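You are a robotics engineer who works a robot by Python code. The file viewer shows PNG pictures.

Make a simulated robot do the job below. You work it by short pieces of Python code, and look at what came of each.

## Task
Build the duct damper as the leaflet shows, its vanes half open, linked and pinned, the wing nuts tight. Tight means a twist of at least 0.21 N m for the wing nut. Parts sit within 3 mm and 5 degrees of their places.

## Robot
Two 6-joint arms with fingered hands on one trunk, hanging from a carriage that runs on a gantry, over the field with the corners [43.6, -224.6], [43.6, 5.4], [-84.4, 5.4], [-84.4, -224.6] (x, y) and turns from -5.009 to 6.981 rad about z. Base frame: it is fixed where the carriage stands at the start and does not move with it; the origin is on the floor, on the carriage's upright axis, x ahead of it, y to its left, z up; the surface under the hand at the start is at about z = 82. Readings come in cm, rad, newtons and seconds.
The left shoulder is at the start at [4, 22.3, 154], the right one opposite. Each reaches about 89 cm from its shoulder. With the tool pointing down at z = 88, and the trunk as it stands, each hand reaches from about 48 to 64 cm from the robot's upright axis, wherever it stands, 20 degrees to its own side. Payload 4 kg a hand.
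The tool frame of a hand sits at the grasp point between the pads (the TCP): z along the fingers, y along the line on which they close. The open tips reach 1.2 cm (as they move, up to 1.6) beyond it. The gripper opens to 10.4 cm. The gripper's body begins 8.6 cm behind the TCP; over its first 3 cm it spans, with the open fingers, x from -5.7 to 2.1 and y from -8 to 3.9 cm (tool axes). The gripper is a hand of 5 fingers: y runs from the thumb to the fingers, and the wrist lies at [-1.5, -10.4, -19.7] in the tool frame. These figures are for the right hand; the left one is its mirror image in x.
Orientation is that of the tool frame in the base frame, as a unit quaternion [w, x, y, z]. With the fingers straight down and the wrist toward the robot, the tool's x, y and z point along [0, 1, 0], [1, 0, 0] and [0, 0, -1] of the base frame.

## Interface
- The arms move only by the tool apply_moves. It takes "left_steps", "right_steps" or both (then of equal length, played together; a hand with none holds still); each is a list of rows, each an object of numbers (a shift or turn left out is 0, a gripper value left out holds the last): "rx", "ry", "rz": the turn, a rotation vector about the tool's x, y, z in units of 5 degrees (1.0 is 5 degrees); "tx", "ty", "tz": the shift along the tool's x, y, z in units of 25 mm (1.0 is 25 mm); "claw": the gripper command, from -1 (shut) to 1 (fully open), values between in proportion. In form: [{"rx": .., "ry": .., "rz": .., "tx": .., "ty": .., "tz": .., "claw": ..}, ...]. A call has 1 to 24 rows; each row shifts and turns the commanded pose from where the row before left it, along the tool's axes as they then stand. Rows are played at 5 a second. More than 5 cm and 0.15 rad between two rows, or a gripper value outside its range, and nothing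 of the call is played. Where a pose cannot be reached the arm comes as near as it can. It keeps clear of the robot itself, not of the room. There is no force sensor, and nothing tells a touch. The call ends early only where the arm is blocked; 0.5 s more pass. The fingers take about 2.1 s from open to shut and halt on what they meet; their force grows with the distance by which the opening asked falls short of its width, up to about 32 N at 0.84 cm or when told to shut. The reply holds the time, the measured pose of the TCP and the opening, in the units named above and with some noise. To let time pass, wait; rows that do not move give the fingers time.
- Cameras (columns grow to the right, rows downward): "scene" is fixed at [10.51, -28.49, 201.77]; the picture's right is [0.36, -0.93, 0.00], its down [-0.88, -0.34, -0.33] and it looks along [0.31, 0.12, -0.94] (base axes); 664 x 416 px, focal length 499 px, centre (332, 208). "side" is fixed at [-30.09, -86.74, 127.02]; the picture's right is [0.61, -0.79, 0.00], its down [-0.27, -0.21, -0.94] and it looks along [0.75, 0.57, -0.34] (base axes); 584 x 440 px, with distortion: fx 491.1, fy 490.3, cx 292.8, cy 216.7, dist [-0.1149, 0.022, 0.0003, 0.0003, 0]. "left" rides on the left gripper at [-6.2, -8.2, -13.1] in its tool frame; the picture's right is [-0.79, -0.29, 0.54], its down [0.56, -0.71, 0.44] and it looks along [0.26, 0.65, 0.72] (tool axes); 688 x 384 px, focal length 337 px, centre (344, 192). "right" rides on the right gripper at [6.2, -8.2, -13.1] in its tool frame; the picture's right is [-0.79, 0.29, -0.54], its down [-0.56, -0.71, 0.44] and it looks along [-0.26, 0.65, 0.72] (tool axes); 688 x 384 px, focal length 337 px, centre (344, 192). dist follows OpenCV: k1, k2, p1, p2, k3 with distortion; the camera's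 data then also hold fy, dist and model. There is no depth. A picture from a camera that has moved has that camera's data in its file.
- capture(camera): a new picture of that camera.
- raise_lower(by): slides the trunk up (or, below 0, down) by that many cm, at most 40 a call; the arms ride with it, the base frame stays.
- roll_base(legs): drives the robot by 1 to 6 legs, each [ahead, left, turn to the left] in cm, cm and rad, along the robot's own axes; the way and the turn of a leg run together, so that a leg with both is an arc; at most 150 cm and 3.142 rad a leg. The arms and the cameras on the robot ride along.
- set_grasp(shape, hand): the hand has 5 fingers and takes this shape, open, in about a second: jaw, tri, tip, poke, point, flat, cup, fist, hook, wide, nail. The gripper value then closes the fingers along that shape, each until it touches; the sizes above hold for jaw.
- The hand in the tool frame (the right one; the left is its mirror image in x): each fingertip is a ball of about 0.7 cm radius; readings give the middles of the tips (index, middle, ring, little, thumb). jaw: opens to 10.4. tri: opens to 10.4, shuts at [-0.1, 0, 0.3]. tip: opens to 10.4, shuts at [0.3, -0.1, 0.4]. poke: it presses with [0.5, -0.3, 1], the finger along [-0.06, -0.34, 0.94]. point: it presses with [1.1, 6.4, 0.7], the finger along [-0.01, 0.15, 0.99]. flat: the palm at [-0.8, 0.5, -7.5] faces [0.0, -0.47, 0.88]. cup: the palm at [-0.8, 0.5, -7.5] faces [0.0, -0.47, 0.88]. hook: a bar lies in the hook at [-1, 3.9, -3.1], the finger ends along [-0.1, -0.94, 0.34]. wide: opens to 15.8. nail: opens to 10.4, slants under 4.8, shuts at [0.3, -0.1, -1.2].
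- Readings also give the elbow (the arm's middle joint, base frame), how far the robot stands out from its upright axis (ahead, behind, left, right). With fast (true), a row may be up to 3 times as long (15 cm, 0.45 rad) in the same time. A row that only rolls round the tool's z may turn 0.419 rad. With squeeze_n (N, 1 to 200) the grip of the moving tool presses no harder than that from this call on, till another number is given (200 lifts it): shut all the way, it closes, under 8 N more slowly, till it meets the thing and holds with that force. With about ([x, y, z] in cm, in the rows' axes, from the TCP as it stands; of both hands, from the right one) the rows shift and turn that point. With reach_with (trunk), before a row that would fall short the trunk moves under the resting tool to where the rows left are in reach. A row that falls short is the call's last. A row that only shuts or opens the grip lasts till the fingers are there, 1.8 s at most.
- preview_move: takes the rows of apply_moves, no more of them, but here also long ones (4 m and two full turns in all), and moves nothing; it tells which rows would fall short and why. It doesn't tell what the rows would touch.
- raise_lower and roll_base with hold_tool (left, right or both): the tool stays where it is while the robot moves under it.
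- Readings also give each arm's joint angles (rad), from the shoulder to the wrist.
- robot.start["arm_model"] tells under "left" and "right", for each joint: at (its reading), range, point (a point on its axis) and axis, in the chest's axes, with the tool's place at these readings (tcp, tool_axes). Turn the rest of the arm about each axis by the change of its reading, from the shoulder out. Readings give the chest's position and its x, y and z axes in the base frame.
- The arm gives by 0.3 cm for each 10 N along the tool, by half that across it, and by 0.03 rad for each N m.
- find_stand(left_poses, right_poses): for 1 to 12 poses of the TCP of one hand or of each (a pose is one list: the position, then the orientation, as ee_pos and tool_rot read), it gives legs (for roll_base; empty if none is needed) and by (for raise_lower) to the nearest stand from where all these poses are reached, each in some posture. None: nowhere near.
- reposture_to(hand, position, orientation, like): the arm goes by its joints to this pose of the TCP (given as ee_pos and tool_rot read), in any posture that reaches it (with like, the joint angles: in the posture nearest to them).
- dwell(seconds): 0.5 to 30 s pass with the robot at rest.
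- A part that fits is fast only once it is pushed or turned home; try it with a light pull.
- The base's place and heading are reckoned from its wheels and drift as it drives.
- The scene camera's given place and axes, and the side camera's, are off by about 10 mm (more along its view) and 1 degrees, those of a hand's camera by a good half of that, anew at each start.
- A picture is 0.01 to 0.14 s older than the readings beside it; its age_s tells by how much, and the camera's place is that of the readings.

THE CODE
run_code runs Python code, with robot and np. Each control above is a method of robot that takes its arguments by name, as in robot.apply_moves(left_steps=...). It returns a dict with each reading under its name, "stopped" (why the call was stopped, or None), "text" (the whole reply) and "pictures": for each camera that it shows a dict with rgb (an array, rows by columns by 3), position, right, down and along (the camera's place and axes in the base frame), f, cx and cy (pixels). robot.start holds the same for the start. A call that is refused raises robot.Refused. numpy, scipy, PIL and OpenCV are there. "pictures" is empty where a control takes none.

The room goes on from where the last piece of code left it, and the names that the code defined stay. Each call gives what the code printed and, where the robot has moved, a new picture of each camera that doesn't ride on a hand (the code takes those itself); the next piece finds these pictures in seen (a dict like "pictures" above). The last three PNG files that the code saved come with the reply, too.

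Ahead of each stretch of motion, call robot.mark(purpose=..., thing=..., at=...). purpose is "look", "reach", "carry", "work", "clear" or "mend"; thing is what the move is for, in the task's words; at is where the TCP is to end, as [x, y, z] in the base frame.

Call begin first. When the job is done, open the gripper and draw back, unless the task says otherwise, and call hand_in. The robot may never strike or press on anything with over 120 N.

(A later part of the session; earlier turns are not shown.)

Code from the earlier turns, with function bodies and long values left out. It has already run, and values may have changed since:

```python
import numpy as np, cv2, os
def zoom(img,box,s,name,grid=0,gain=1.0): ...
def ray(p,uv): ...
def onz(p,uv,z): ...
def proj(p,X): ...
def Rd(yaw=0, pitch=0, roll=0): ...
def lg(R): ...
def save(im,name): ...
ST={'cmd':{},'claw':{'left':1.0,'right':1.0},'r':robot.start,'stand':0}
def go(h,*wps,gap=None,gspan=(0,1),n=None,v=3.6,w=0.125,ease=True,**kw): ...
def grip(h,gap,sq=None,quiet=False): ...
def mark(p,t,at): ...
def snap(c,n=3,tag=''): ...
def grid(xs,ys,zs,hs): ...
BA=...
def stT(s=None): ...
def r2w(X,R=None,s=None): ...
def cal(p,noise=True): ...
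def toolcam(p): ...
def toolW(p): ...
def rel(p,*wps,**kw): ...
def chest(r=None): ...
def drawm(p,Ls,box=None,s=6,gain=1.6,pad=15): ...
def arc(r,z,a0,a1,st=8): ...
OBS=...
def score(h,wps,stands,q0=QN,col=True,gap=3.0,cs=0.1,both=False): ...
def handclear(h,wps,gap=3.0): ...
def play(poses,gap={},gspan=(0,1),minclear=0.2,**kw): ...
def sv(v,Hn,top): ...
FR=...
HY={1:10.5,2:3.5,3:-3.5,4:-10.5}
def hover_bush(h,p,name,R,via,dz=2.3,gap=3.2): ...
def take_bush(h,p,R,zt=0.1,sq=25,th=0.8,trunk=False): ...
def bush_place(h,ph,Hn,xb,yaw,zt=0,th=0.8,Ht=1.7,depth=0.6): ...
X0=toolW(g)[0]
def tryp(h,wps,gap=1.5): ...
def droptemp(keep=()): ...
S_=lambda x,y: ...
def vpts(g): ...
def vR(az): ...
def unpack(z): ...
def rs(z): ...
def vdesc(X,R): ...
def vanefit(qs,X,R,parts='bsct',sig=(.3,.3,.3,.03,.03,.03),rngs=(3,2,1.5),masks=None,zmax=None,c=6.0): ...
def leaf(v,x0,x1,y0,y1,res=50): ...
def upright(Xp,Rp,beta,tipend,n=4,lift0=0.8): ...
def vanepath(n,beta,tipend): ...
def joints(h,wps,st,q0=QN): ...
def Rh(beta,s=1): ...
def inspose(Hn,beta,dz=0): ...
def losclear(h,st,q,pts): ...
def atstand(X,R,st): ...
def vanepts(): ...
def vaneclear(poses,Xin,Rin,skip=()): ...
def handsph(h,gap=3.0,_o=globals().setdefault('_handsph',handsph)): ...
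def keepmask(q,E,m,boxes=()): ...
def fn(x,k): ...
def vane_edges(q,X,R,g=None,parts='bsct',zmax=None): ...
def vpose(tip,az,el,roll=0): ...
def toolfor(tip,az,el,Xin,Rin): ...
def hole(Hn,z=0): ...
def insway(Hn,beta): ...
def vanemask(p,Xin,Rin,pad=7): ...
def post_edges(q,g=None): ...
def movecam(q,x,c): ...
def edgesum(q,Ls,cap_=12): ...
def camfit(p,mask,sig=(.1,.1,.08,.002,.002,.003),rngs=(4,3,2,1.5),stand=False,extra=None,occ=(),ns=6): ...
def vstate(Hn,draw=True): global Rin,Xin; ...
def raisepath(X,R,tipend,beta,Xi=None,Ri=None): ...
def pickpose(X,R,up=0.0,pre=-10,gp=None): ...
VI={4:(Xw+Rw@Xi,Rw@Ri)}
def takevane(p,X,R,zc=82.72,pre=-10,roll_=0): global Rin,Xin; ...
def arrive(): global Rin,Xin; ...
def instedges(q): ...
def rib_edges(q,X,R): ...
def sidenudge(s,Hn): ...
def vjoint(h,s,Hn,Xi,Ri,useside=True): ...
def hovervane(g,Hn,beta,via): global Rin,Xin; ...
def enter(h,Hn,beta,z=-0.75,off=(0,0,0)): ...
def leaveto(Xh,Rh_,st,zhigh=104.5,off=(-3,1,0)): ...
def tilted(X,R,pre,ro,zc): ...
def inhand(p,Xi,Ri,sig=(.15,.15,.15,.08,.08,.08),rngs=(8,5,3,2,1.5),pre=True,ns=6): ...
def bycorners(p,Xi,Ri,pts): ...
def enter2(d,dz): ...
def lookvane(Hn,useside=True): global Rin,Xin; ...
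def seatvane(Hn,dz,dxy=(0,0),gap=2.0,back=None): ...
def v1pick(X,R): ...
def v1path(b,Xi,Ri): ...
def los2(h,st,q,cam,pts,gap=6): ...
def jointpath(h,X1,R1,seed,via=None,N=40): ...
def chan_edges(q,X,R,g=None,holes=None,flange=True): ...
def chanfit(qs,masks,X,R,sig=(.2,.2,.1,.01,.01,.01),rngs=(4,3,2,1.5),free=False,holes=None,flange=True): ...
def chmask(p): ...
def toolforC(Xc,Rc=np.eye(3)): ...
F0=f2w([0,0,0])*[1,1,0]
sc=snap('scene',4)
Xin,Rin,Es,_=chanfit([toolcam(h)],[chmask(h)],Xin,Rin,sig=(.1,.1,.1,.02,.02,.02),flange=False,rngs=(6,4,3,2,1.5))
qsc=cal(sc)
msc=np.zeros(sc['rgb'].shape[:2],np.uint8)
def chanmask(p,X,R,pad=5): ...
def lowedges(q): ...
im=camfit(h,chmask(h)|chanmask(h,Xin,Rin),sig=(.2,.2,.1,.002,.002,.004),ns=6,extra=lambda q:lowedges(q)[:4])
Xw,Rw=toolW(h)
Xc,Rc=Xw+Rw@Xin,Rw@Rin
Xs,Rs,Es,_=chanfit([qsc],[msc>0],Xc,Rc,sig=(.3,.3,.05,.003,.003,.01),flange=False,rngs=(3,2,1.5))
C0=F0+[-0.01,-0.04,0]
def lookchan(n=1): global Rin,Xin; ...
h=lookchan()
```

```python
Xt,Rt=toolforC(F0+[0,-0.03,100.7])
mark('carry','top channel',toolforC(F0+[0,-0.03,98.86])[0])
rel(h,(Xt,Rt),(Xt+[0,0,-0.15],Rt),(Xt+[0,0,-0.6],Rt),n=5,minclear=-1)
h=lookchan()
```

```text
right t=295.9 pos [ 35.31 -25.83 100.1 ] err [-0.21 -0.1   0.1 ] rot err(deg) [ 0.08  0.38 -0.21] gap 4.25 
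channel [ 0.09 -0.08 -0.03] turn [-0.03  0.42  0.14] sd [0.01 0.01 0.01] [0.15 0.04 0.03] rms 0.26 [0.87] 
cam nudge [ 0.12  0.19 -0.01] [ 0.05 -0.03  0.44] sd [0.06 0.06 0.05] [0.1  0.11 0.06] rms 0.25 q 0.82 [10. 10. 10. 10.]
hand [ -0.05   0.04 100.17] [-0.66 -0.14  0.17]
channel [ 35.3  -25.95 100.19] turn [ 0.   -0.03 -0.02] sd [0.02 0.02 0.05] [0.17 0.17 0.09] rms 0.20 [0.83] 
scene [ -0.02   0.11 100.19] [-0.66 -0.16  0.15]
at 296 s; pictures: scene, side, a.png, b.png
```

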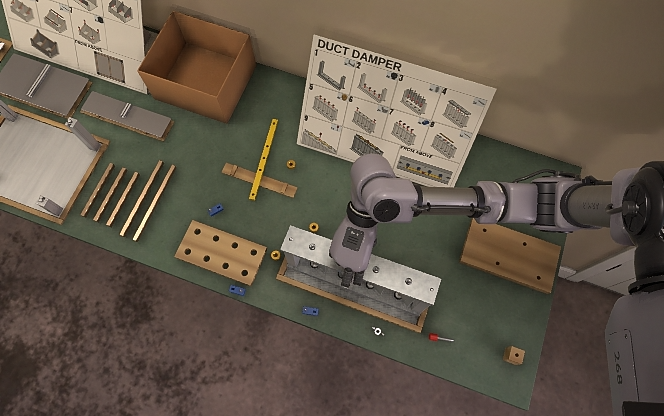

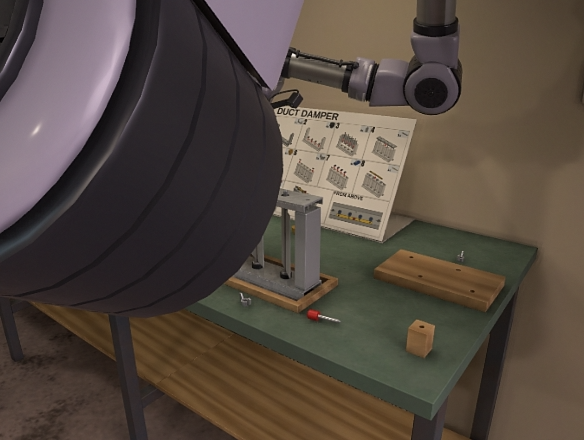

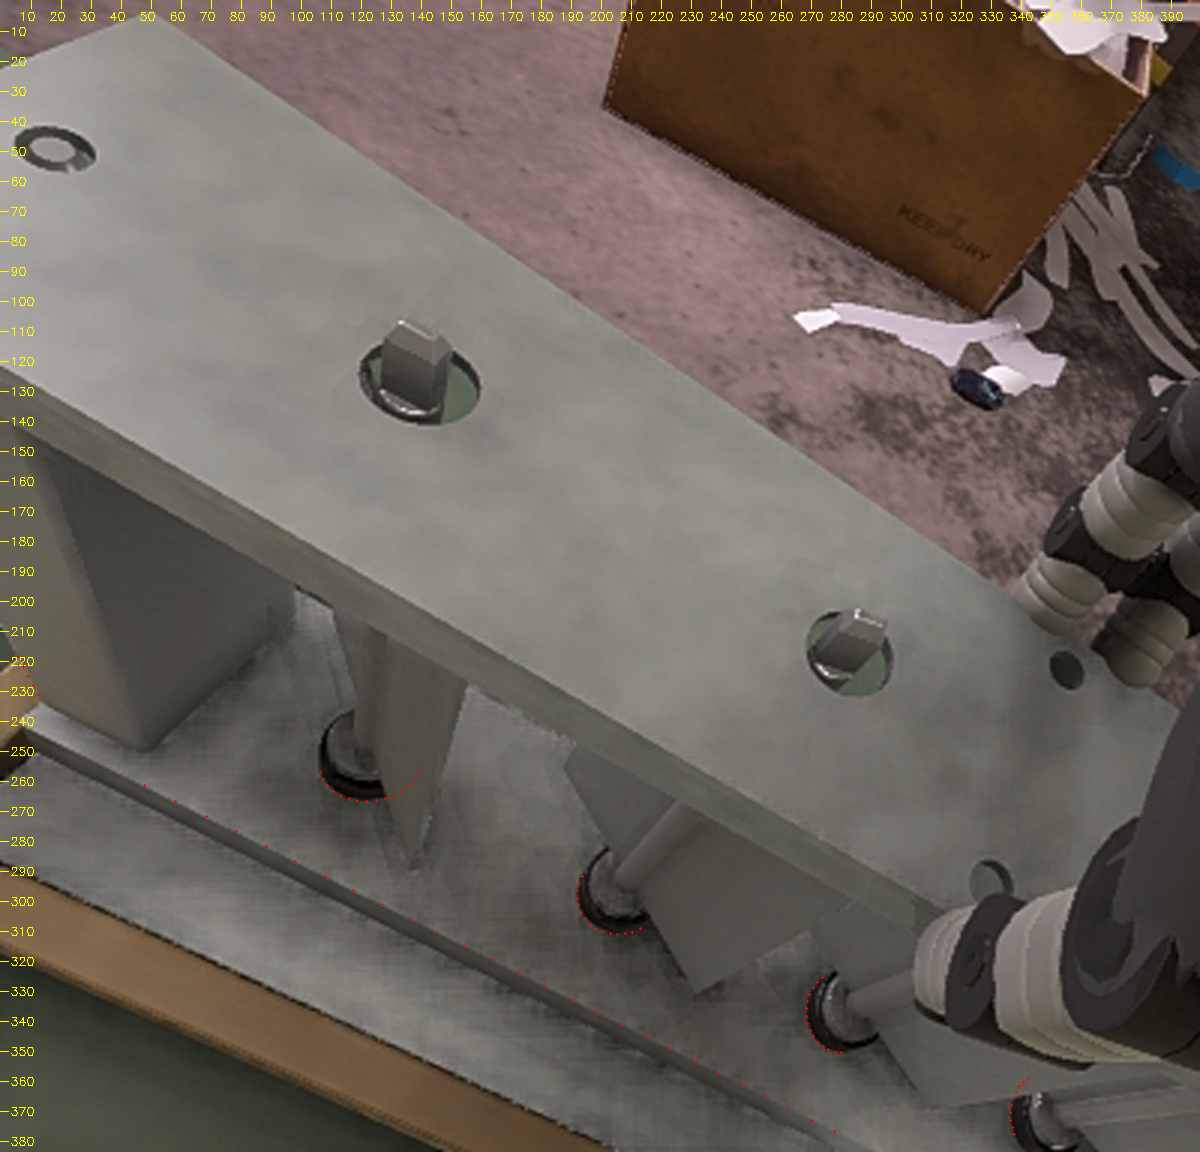

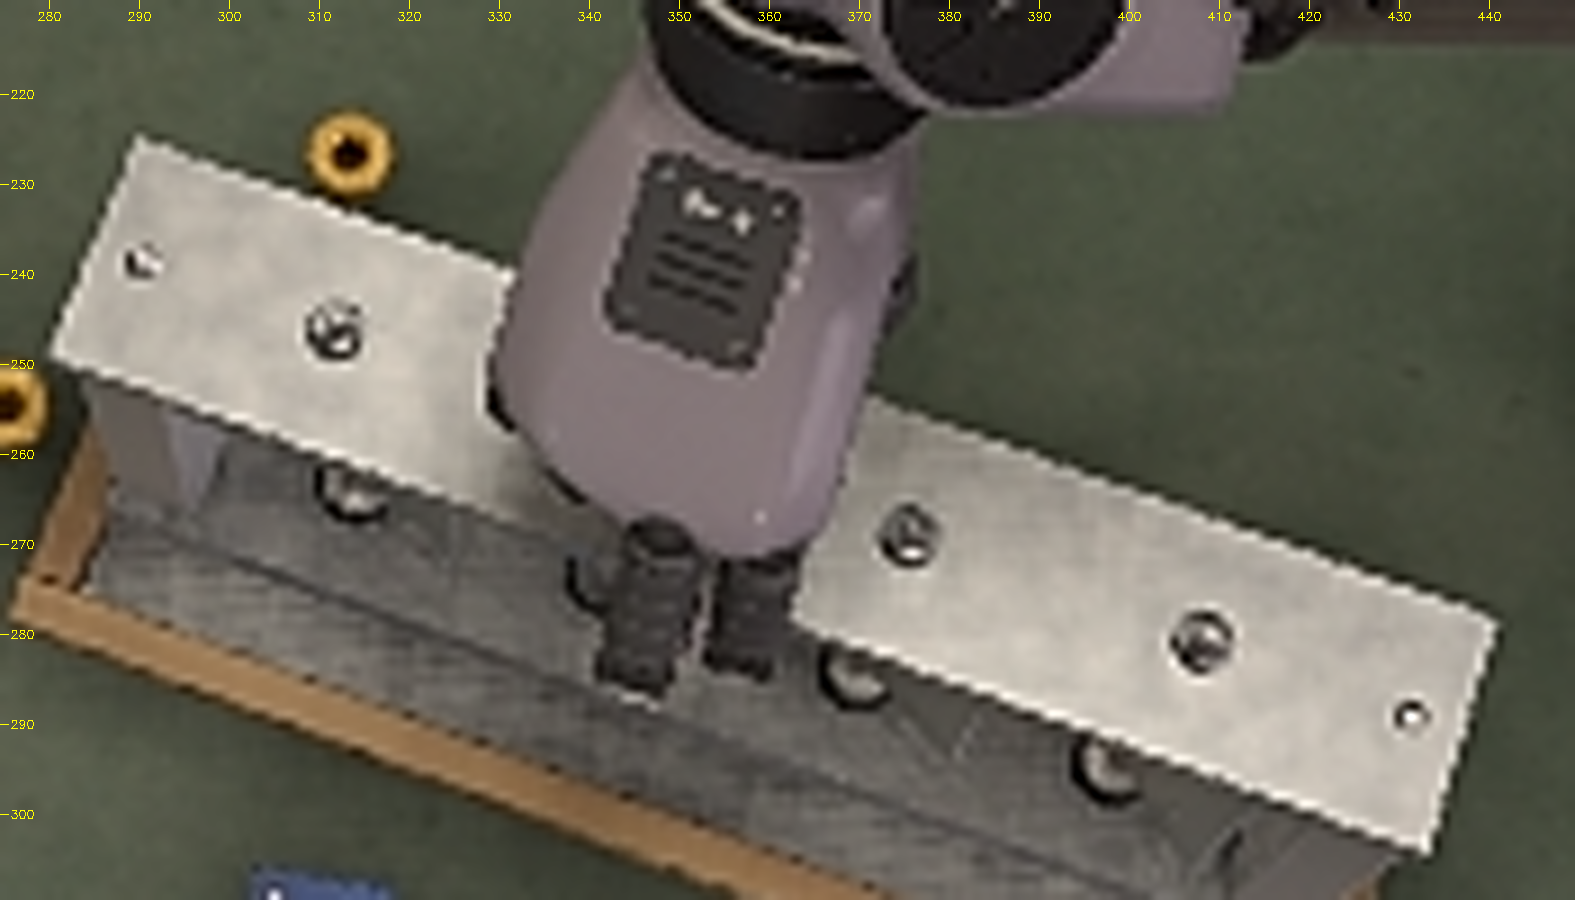

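```python
X,R=ST['cmd']['right']
A,_=stT(ST['stand'])
d=A.T@np.array([0.02,-0.09,0])
play({'right':[(X+d*0.6,R),(X+d+[0,0,-0.1],R),(X+d+[0,0,-0.3],R),(X+d+[0,0,-0.5],R),(X+d+[0,0,-0.6],R)]},minclear=-1)
h=lookchan()
```

```text
right clearance 0.98 row 4 sphere 27 S2
right t=297.1 pos [ 35.3  -25.88  99.52] err [-0.24 -0.06  0.12] rot err(deg) [ 0.    0.3  -0.21] gap 4.25 
channel [ 0.1  -0.09 -0.03] turn [ 0.08 -0.42 -0.08] sd [0.01 0.01 0.01] [0.15 0.04 0.03] rms 0.26 [0.88] 
cam nudge [ 0.01  0.17 -0.13] [ 0.01 -0.04  0.29] sd [0.05 0.06 0.05] [0.1  0.11 0.07] rms 0.30 q 0.80 [9.8 9.8 9.8 9.8]
hand [ 0.03 -0.09 99.62] [-0.23 -0.18  0.24]
channel [ 35.38 -26.08  99.64] turn [-0.   -0.02 -0.07] sd [0.02 0.02 0.05] [0.17 0.17 0.09] rms 0.23 [0.75] 
scene [ 0.05 -0.02 99.64] [-0.23 -0.2   0.17]
at 297 s; pictures: scene, side, a.png, b.png
```

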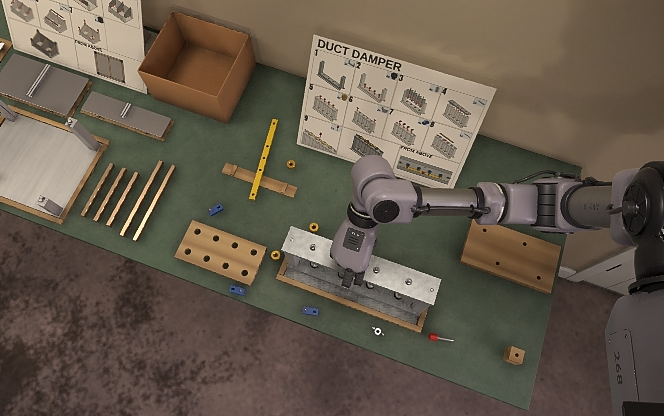

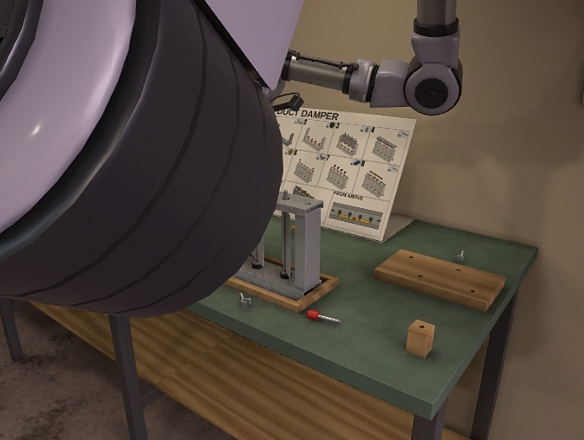

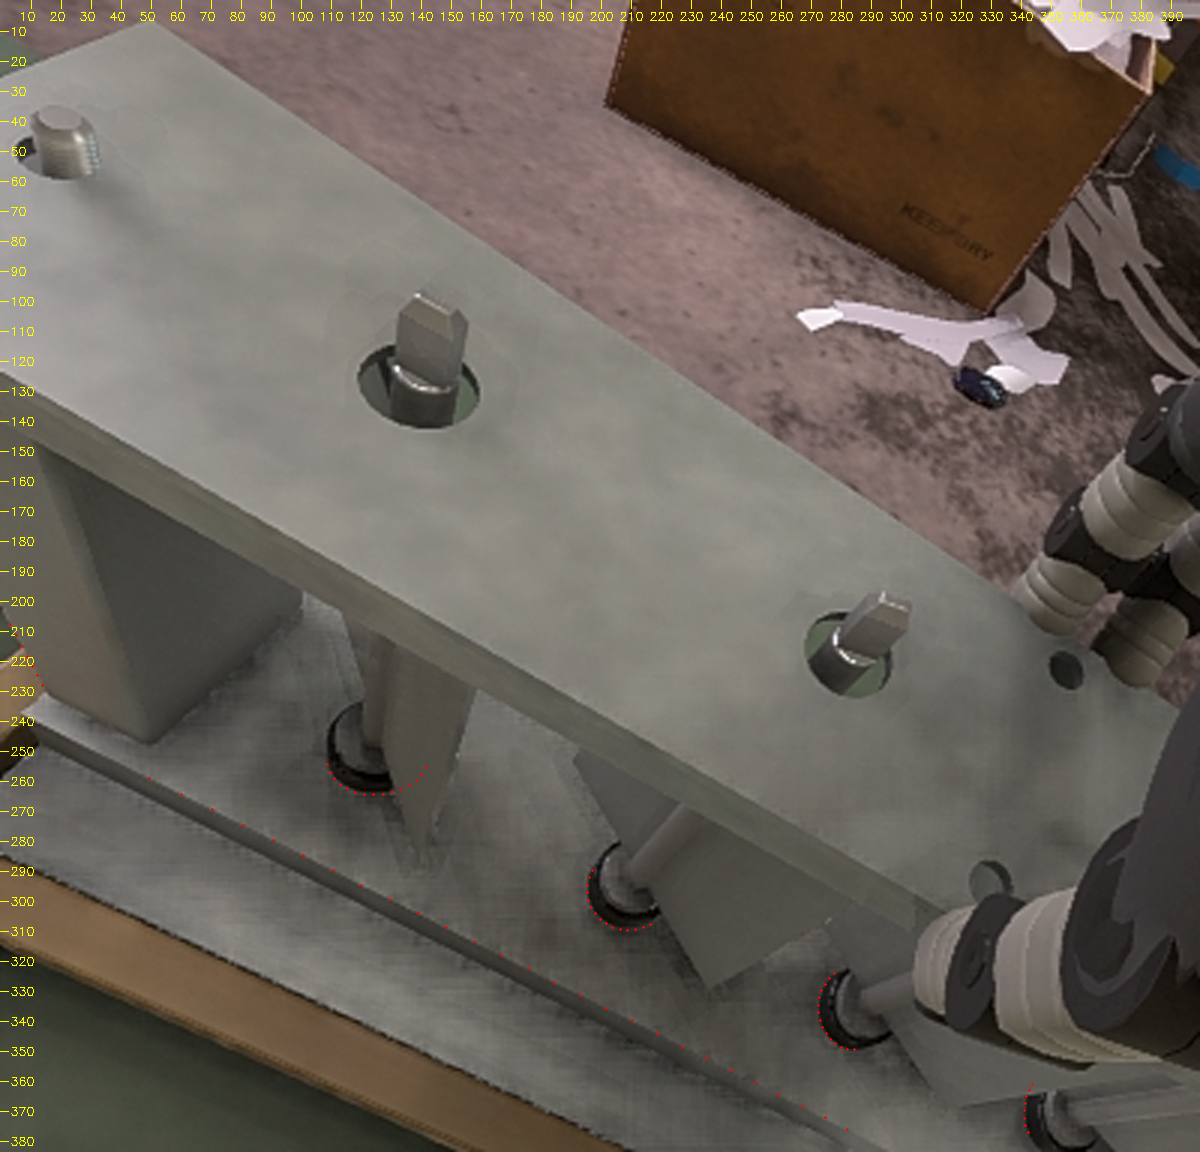

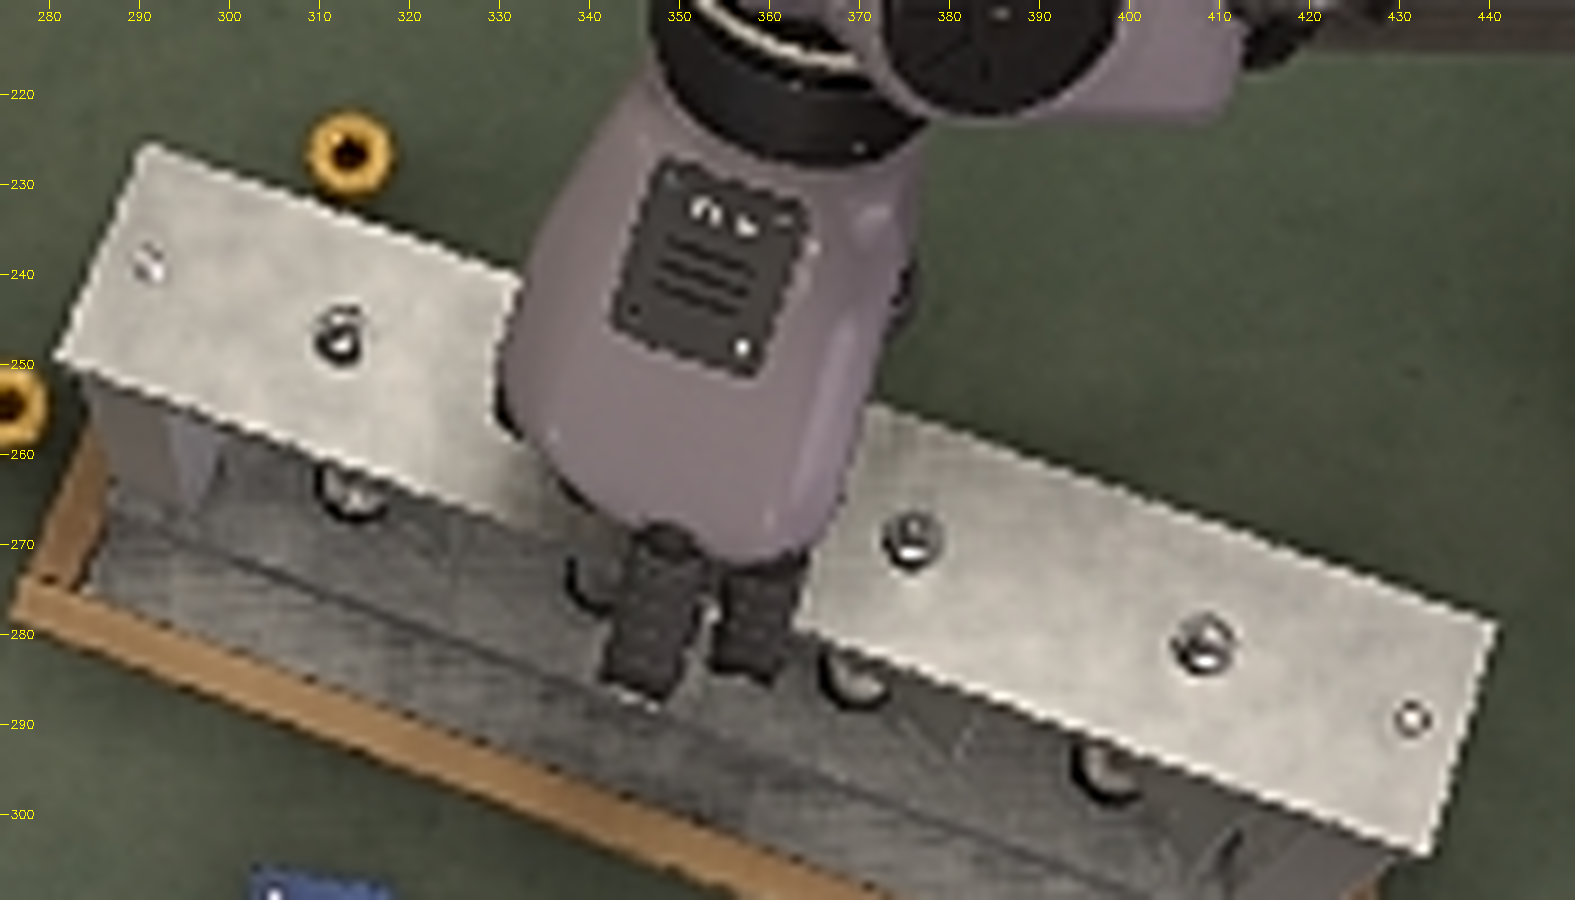

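```python
X,R=ST['cmd']['right']
play({'right':[(X+[0,0.01,-z],R) for z in (0.2,0.45,0.7,0.85,0.92)]},minclear=-1)
h=lookchan()
p=snap('side',3);save(zoom(p['rgb'],(260,170,350,320),8,None,10,1.3),'c.png')
```

```text
right clearance 0.07 row 4 sphere 27 S2
right t=298.2 pos [ 35.3  -25.92  98.89] err [-0.24 -0.11  0.41] rot err(deg) [ 0.17  0.62 -0.54] gap 4.26 
channel [ 0.14 -0.09 -0.15] turn [-0.15 -0.28 -0.07] sd [0.01 0.01 0.01] [0.15 0.04 0.03] rms 0.26 [0.87] 
cam nudge [ 0.03  0.04 -0.14] [ 0.01 -0.04  0.43] sd [0.05 0.06 0.06] [0.1  0.11 0.07] rms 0.27 q 0.78 [10. 10. 10. 10.]
hand [-0.01 -0.1  99.03] [0.23 0.24 0.11]
channel [ 35.34 -26.08  99.05] turn [-0.   -0.02  0.08] sd [0.02 0.02 0.05] [0.17 0.17 0.09] rms 0.26 [0.74] 
scene [ 0.01 -0.02 99.05] [0.23 0.22 0.19]
at 298 s; pictures: scene, side, a.png, b.png, c.png
```

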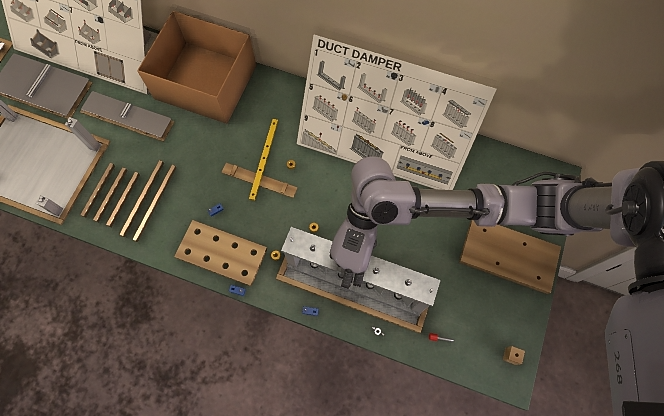

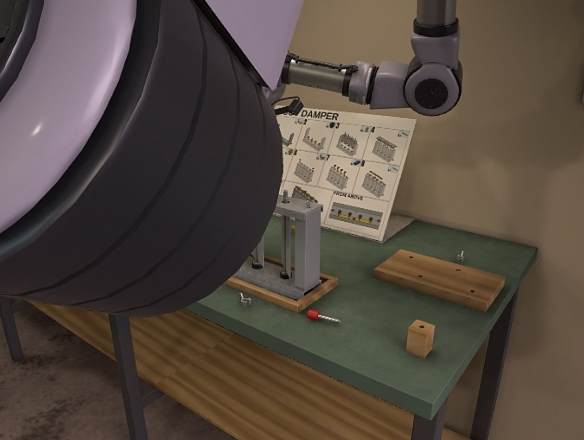

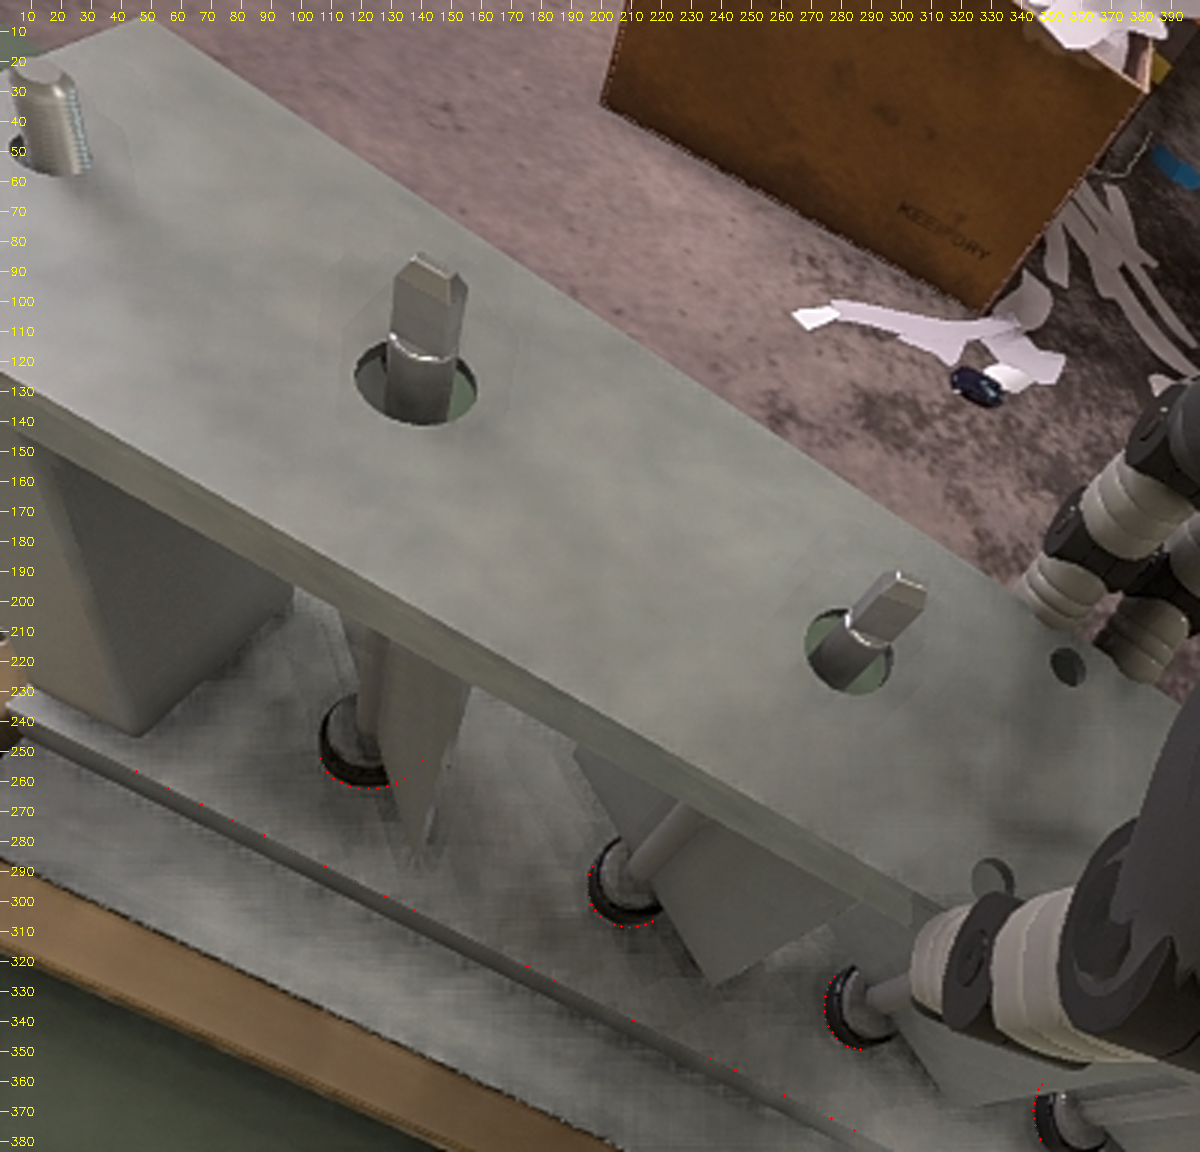

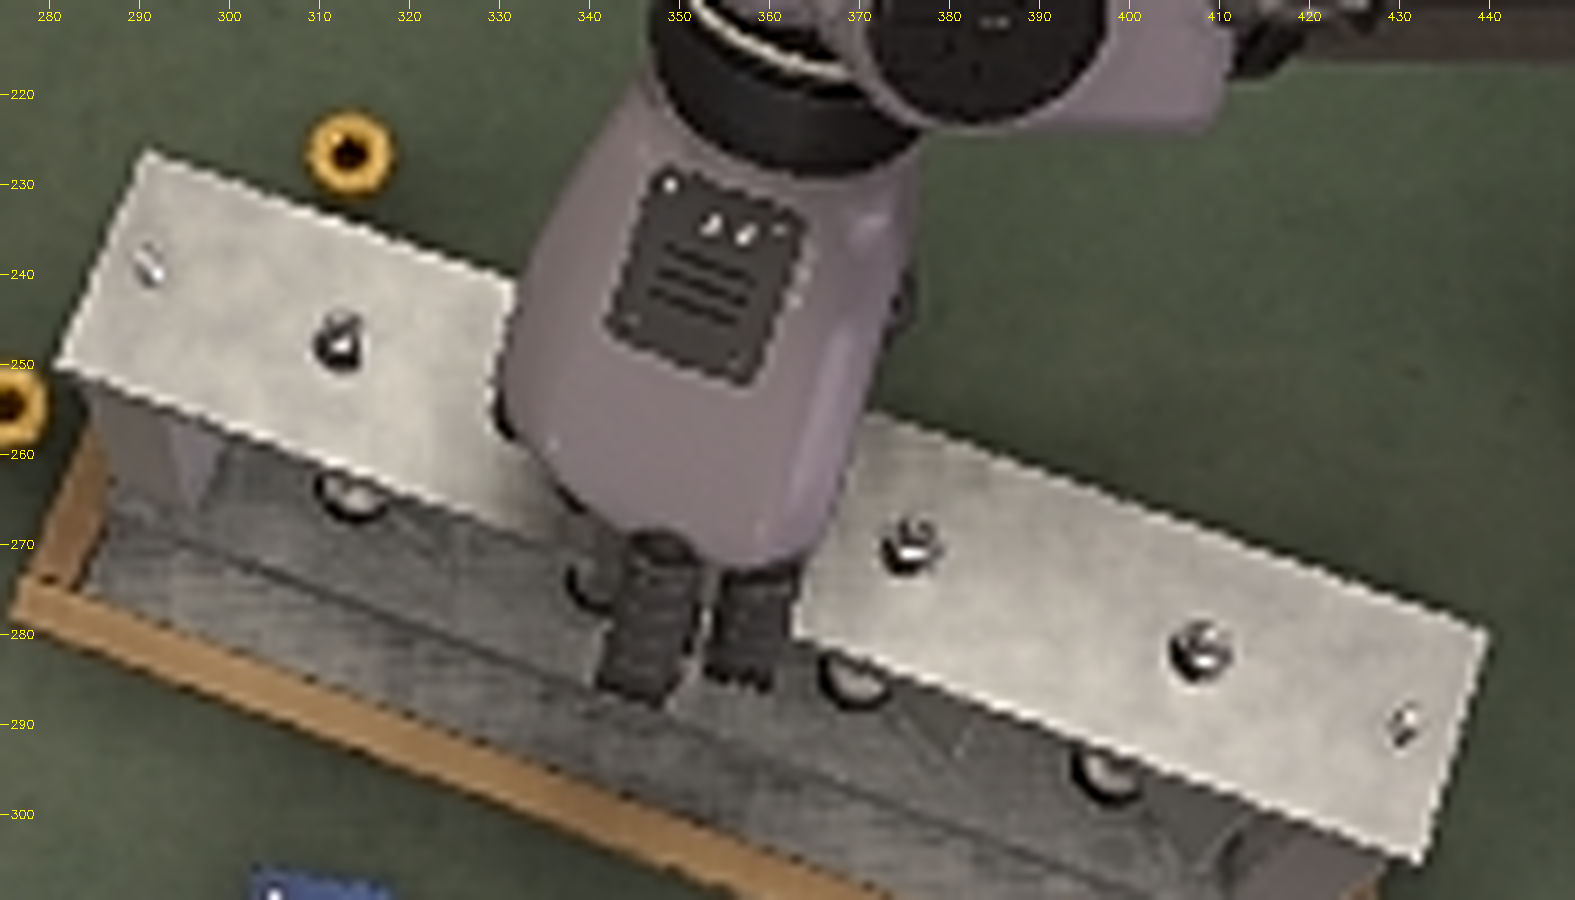

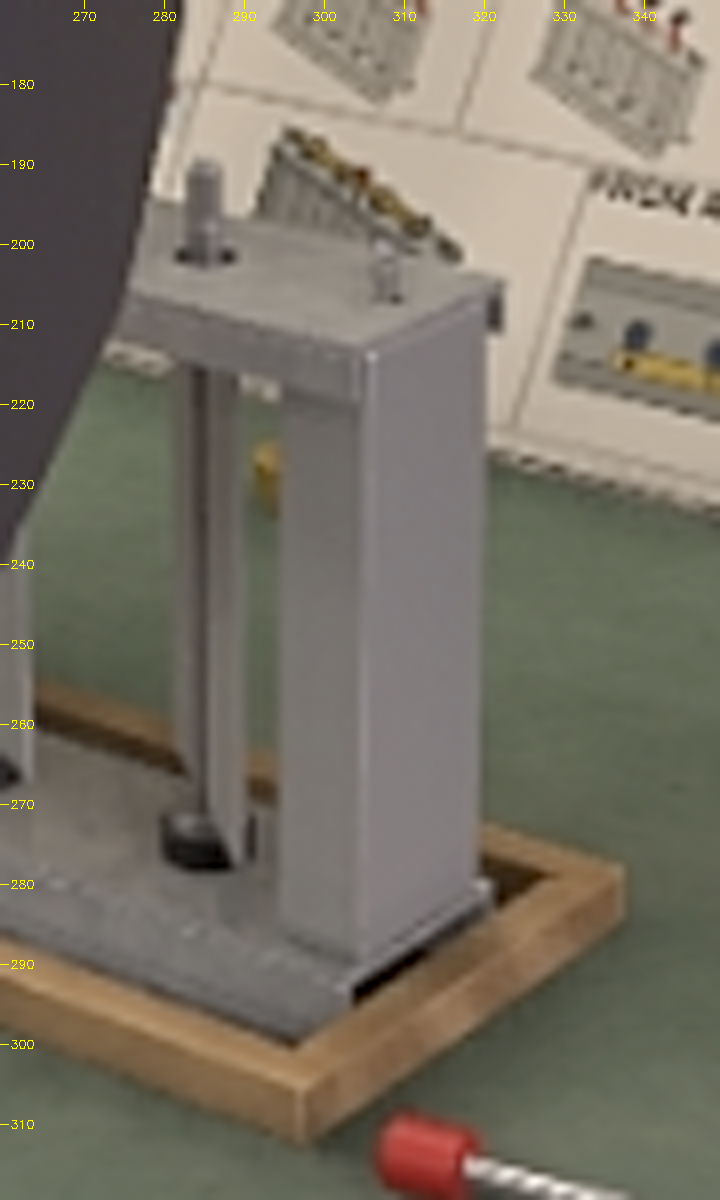

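```python
OBS['chan']=(32.5,38.15,-42.7,-9.4,97.4,98.95);FR['top']=True
Xc,Rc=r2w(*chest());st0=np.r_[Xc,np.degrees(np.arctan2(Rc[1,0],Rc[0,0]))];print(st0)
qn=np.array(ST['r']['right_joint angles']);print(qn)
tg={n:BA['lm'][n]*[1,1,0]+[0,0,84.2] for n in('b1','b2','b3','b4')}
for k in range(1,5): tg['H%d'%k]=hole('H%d'%k,0)*[1,1,0]+[0,0,100.3]
tg['w1']=np.array([25.7,-34.9,84]);tg['w2']=np.array([66.6,-59,84]);tg['SL']=np.array([35.33,-10.66,100.5]);tg['SR']=np.array([35.33,-41.46,100.5])
tg['c4']=np.array([44.5,-20,83.3])
yaws=np.arange(60,271,15)
print('    ',' '.join('%5d'%y for y in yaws))
X0,R0_=r2w(*ST['cmd']['right'])
for n,X in tg.items():
    row=[]
    for y in yaws:
        wps=[(X0+[0,0,8],R0_),(X*[1,1,0]+[0,0,107],Rd(y)),(X,Rd(y))]
        M,C=score('right',wps,[st0],qn,both=True);hc=handclear('right',[(X+[0,0,6],Rd(y)),(X,Rd(y))],3.2)[0]
        M2,C2=score('right',wps[1:],[st0],qn,both=True)
        row.append('%5.2f'%M2[0] if (hc>0.3 or n[0] in'HS') and C2[0]>0.5 else '  x  ')
    print('%3s '%n,' '.join(row))
```

```text
[ 19.5  -67.53 151.88 105.9 ]
[-0.13  0.36  0.    1.89  0.97 -1.5  -1.13]
Traceback (most recent call last):
  File "code186", line 5, in <module>
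    for k in range(1,5): tg['H%d'%k]=hole('H%d'%k,0)*[1,1,0]+[0,0,100.3]
                                     ~~~~^^^^^^^^^^^
  File "code120", line 2, in hole
    def hole(Hn,z=0): return f2w([0,HY[Hn],0])*[1,1,0]+[0,0,85.2+z]
                                    ~~^^^^
KeyError: 'H1'
at 298 s; pictures: none, as the robot has not moved
```

```python
print(HY)
SH={k:F0+[0,y,0] for k,y in zip((1,2,3,4),(10.5,3.5,-3.5,-10.5))}
for k in range(1,5): tg['H%d'%k]=SH[k]+[0,0,100.3]
tg['w1']=np.array([25.7,-34.9,84]);tg['w2']=np.array([66.6,-59,84]);tg['SL']=np.array([35.33,-10.66,100.5]);tg['SR']=np.array([35.33,-41.46,100.5])
tg['c4']=np.array([44.5,-20,83.3])
def table(h,st,q,names,yaws,gap=3.2,pitch=0):
    print('    ',' '.join('%5d'%y for y in yaws))
    for n in names:
        X=tg[n];row=[]
        for y in yaws:
            wps=[(X*[1,1,0]+[0,0,105],Rd(y,pitch)),(X,Rd(y,pitch))]
            hc=handclear(h,wps,gap)[0]
            M2,C2=score(h,wps,[st],q,both=True)
            row.append('%5.2f'%M2[0] if (hc>0.3 or n[0] in'HS') and C2[0]>0.5 else '  x  ')
        print('%3s '%n,' '.join(row))
table('right',st0,qn,tg,np.arange(60,271,15))
```

```text
{1: 10.5, 2: 3.5, 3: -3.5, 4: -10.5}
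        60    75    90   105   120   135   150   165   180   195   210   225   240   255   270
 b1  -0.50 -0.33 -0.66 -0.51 -0.70 -0.94 -1.35 -1.65 -1.88 -2.06 -2.18 -2.20 -2.10 -2.00 -1.94
 b2   0.44  0.30  0.25 -0.02 -0.03 -4.86 -0.33  0.13  0.22 -0.18 -0.29 -0.34 -0.35 -0.72 -1.04
 b3    x     x     x     x    0.49  0.54  0.50 -0.02 -0.24 -0.48 -0.63   x     x     x     x  
 b4    x     x     x     x     x     x     x     x   -0.53 -0.73   x     x     x     x     x  
 H1   0.04  0.10  0.18  0.28  0.37  0.46  0.52  0.53  0.38  0.21  0.04 -0.33 -0.70 -0.96 -1.08
 H2  -0.08 -0.01  0.09  0.21  0.33  0.36  0.40  0.46  0.44  0.25  0.06 -0.39 -0.91 -1.35 -1.64
 H3  -0.16 -0.16 -0.05  0.10  0.20  0.20  0.22  0.27  0.32  0.33  0.11 -0.31 -0.94 -1.53 -2.05
 H4  -0.80 -0.50 -0.14 -0.05  0.08  0.08  0.09  0.11  0.15  0.20  0.18 -0.20 -0.92 -1.61 -2.32
 w1  -2.31 -2.38 -1.95   x     x     x     x     x     x     x     x     x     x     x     x  
 w2  -3.60 -3.59 -3.78 -3.50 -3.33   x   -3.41 -3.62 -7.68 -7.88 -2.17   x   -2.52 -2.86 -3.26
 SL   0.10  0.15  0.23  0.31  0.39  0.46  0.51  0.51  0.36  0.21  0.07 -0.14 -0.36 -0.47 -0.50
 SR  -1.33 -0.96 -0.46 -0.18  0.02  0.01  0.02  0.03  0.06  0.10  0.14 -0.15 -0.92 -1.67 -2.45
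 c4    x     x     x    0.37  0.42  0.46  0.52  0.59  0.58  0.36 -0.10 -0.19 -0.70 -1.14   x
at 298 s; pictures: none, as the robot has not moved
```

```python
import time
def reachmap(h,X,G,yaws,seeds,gap=3.2,pitch=0,chk=True,zup=104):
    out=np.full((len(yaws),len(G)),-9.)
    for i,y in enumerate(yaws):
        wps=[(X*[1,1,0]+[0,0,max(zup,X[2]+3)],Rd(y,pitch)),(X,Rd(y,pitch))]
        if chk and handclear(h,wps,gap)[0]<0.3: continue
        for s in seeds:
            M,C=score(h,[wps[1]],G,np.array(s),both=True);M2,C2=score(h,[wps[0]],G,np.array(s),both=True)
            out[i]=np.maximum(out[i],np.where(np.minimum(C,C2)>1.0,np.minimum(M,M2),-5))
    return out
t=time.time()
G=grid([14,20,26,32],[-68,-62,-56,-50],[146,152],[95,105,115])
yaws=np.arange(90,211,15);RM={}
for n in ['b1','b2','b3','b4','H1','H2','H3','H4']:
    RM[n]=reachmap('right',tg[n],G,yaws,[qn],chk=n[0]=='b')
print(time.time()-t)
tot=np.min([RM[n].max(0) for n in RM],0)
for i in np.argsort(-tot)[:10]: print(G[i],round(tot[i],2),{n:(int(yaws[RM[n][:,i].argmax()]),round(float(RM[n][:,i].max()),2)) for n in RM})
```

```text
8.98469614982605
[ 20. -56. 152.  95.] 0.07 {'b1': (105, 0.35), 'b2': (195, 0.52), 'b3': (165, 0.42), 'b4': (180, 0.14), 'H1': (165, 0.26), 'H2': (165, 0.25), 'H3': (180, 0.19), 'H4': (195, 0.07)}
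[ 20. -56. 152. 105.] 0.06 {'b1': (120, 0.45), 'b2': (210, 0.1), 'b3': (180, 0.57), 'b4': (180, 0.36), 'H1': (180, 0.43), 'H2': (195, 0.3), 'H3': (210, 0.16), 'H4': (210, 0.06)}
[ 14. -50. 152.  95.] 0.04 {'b1': (105, 0.46), 'b2': (210, 0.27), 'b3': (165, 0.51), 'b4': (180, 0.24), 'H1': (180, 0.35), 'H2': (195, 0.25), 'H3': (195, 0.12), 'H4': (210, 0.04)}
[ 20. -50. 152.  95.] 0.02 {'b1': (120, 0.58), 'b2': (210, 0.42), 'b3': (165, 0.44), 'b4': (180, 0.19), 'H1': (165, 0.25), 'H2': (180, 0.21), 'H3': (180, 0.08), 'H4': (195, 0.02)}
[ 32. -62. 152. 115.] -0.01 {'b1': (120, 0.42), 'b2': (90, 0.26), 'b3': (180, 0.5), 'b4': (180, 0.33), 'H1': (180, 0.39), 'H2': (180, 0.3), 'H3': (195, 0.2), 'H4': (210, -0.01)}
[ 20. -62. 146. 105.] -0.02 {'b1': (105, 0.51), 'b2': (210, 0.08), 'b3': (165, 0.57), 'b4': (180, 0.25), 'H1': (165, 0.4), 'H2': (180, 0.25), 'H3': (195, 0.12), 'H4': (210, -0.02)}
[ 20. -62. 146.  95.] -0.02 {'b1': (90, 0.45), 'b2': (180, 0.42), 'b3': (150, 0.42), 'b4': (180, -0.02), 'H1': (150, 0.24), 'H2': (150, 0.22), 'H3': (165, 0.12), 'H4': (180, 0.0)}
[ 26. -56. 152. 105.] -0.02 {'b1': (120, 0.5), 'b2': (90, 0.2), 'b3': (180, 0.45), 'b4': (180, 0.28), 'H1': (180, 0.3), 'H2': (180, 0.24), 'H3': (180, 0.12), 'H4': (195, -0.02)}
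[ 14. -56. 152.  95.] -0.03 {'b1': (90, 0.17), 'b2': (195, 0.41), 'b3': (150, 0.53), 'b4': (180, -0.03), 'H1': (165, 0.44), 'H2': (180, 0.36), 'H3': (195, 0.25), 'H4': (210, 0.12)}
[ 14. -62. 146.  95.] -0.07 {'b1': (90, 0.19), 'b2': (195, 0.32), 'b3': (150, 0.54), 'b4': (180, -0.07), 'H1': (135, 0.41), 'H2': (165, 0.32), 'H3': (180, 0.19), 'H4': (195, 0.06)}
at 298 s; pictures: none, as the robot has not moved
```

```python
hx=snap('right',1)
Xb=BA['lm']['b3'].copy();Rb=Rd(150)
for y in (140,150,155):
    print(y,handclear('right',[(Xb*[1,1,0]+[0,0,104],Rd(y)),(Xb*[1,1,0]+[0,0,84.2],Rd(y))],3.4),joints('right',[(Xb*[1,1,0]+[0,0,104],Rd(y)),(Xb*[1,1,0]+[0,0,84.2],Rd(y))],st0,qn))
import dis
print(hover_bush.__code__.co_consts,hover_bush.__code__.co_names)
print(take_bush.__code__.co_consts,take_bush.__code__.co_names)
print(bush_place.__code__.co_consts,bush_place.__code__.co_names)
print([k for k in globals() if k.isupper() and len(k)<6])
```

```text
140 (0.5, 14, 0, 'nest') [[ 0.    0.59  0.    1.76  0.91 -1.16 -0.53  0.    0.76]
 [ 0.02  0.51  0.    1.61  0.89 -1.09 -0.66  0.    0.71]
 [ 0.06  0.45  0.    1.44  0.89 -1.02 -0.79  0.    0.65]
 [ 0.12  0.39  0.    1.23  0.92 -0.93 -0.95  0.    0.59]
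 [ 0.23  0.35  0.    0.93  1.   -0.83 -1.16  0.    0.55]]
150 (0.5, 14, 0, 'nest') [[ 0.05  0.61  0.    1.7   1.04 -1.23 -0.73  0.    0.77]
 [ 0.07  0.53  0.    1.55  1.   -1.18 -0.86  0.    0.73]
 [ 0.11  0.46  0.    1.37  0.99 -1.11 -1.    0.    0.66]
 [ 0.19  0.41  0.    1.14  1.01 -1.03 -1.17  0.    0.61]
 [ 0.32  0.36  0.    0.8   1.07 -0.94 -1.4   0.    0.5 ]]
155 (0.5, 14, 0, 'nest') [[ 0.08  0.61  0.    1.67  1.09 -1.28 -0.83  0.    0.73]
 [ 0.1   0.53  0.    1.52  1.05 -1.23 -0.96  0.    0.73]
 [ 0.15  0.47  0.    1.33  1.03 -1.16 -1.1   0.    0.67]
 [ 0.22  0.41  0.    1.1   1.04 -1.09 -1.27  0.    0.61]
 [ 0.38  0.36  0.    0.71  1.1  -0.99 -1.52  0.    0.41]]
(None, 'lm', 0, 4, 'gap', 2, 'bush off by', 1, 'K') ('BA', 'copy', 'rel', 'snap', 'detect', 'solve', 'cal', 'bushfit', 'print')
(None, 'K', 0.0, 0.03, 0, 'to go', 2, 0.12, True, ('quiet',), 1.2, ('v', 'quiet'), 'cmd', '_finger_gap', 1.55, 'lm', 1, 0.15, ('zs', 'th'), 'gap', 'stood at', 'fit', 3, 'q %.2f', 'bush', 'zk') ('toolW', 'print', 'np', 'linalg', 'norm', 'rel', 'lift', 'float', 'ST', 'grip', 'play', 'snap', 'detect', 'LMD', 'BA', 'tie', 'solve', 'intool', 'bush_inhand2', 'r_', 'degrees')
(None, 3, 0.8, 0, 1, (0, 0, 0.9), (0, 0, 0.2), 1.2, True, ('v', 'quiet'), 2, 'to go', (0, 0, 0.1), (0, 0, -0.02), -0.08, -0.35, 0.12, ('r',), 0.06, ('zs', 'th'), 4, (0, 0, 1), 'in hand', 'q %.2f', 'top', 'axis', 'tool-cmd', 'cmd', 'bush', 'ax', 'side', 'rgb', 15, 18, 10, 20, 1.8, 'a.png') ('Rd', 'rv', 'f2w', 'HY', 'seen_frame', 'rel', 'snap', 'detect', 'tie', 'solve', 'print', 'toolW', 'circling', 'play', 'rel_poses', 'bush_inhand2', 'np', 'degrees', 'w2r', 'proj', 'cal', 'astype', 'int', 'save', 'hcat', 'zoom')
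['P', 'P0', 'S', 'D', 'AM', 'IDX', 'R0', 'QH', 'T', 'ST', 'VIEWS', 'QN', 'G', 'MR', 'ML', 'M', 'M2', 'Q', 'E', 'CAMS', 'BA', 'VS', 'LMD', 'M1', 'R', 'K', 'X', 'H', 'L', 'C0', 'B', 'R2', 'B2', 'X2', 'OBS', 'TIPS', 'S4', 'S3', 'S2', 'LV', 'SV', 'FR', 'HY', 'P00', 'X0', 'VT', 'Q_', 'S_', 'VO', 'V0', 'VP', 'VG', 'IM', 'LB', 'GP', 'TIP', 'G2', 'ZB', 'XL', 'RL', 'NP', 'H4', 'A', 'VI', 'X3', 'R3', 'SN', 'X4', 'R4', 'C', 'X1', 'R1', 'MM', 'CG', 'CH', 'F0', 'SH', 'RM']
at 298 s; pictures: none, as the robot has not moved
```

```python
X,R=ST['cmd']['right']
mark('clear','top channel',X+[0,0,6])
play({'right':[(X+[0.1,0.05,0.2],R),(X+[0.15,0.08,0.3],R)]},squeeze_n=4,minclear=-3,quiet=True)
grip('right',7.0)
X,R=ST['cmd']['right']
go('right',(X+[0,0,5.2],R),minclear=-3)
h=snap('right',2);sc=snap('scene',2)
save(h['rgb'],'a.png');save(zoom(sc['rgb'],(275,210,450,310),8,None,10,1.0),'b.png')
```

```text
right clearance -0.16 row 1 sphere 0 chan
right t=300.5 pos [ 35.44 -25.82  98.98] err [-0.25 -0.09  0.2 ] rot err(deg) [ 0.17  0.62 -0.54] gap 7.01 
tips [[0.91, 4.17, 0.4], [-1.01, 4.21, 0.45], [-2.55, -0.71, -5.57], [-4.16, -0.91, -6.32], [0.01, -4.31, 0.24]]
right t=301.8 pos [ 35.3  -25.9  104.15] err [-0.39 -0.17  0.17] rot err(deg) [ 0.17  0.62 -0.54] gap 7.02
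at 302 s; pictures: scene, side, a.png, b.png
```

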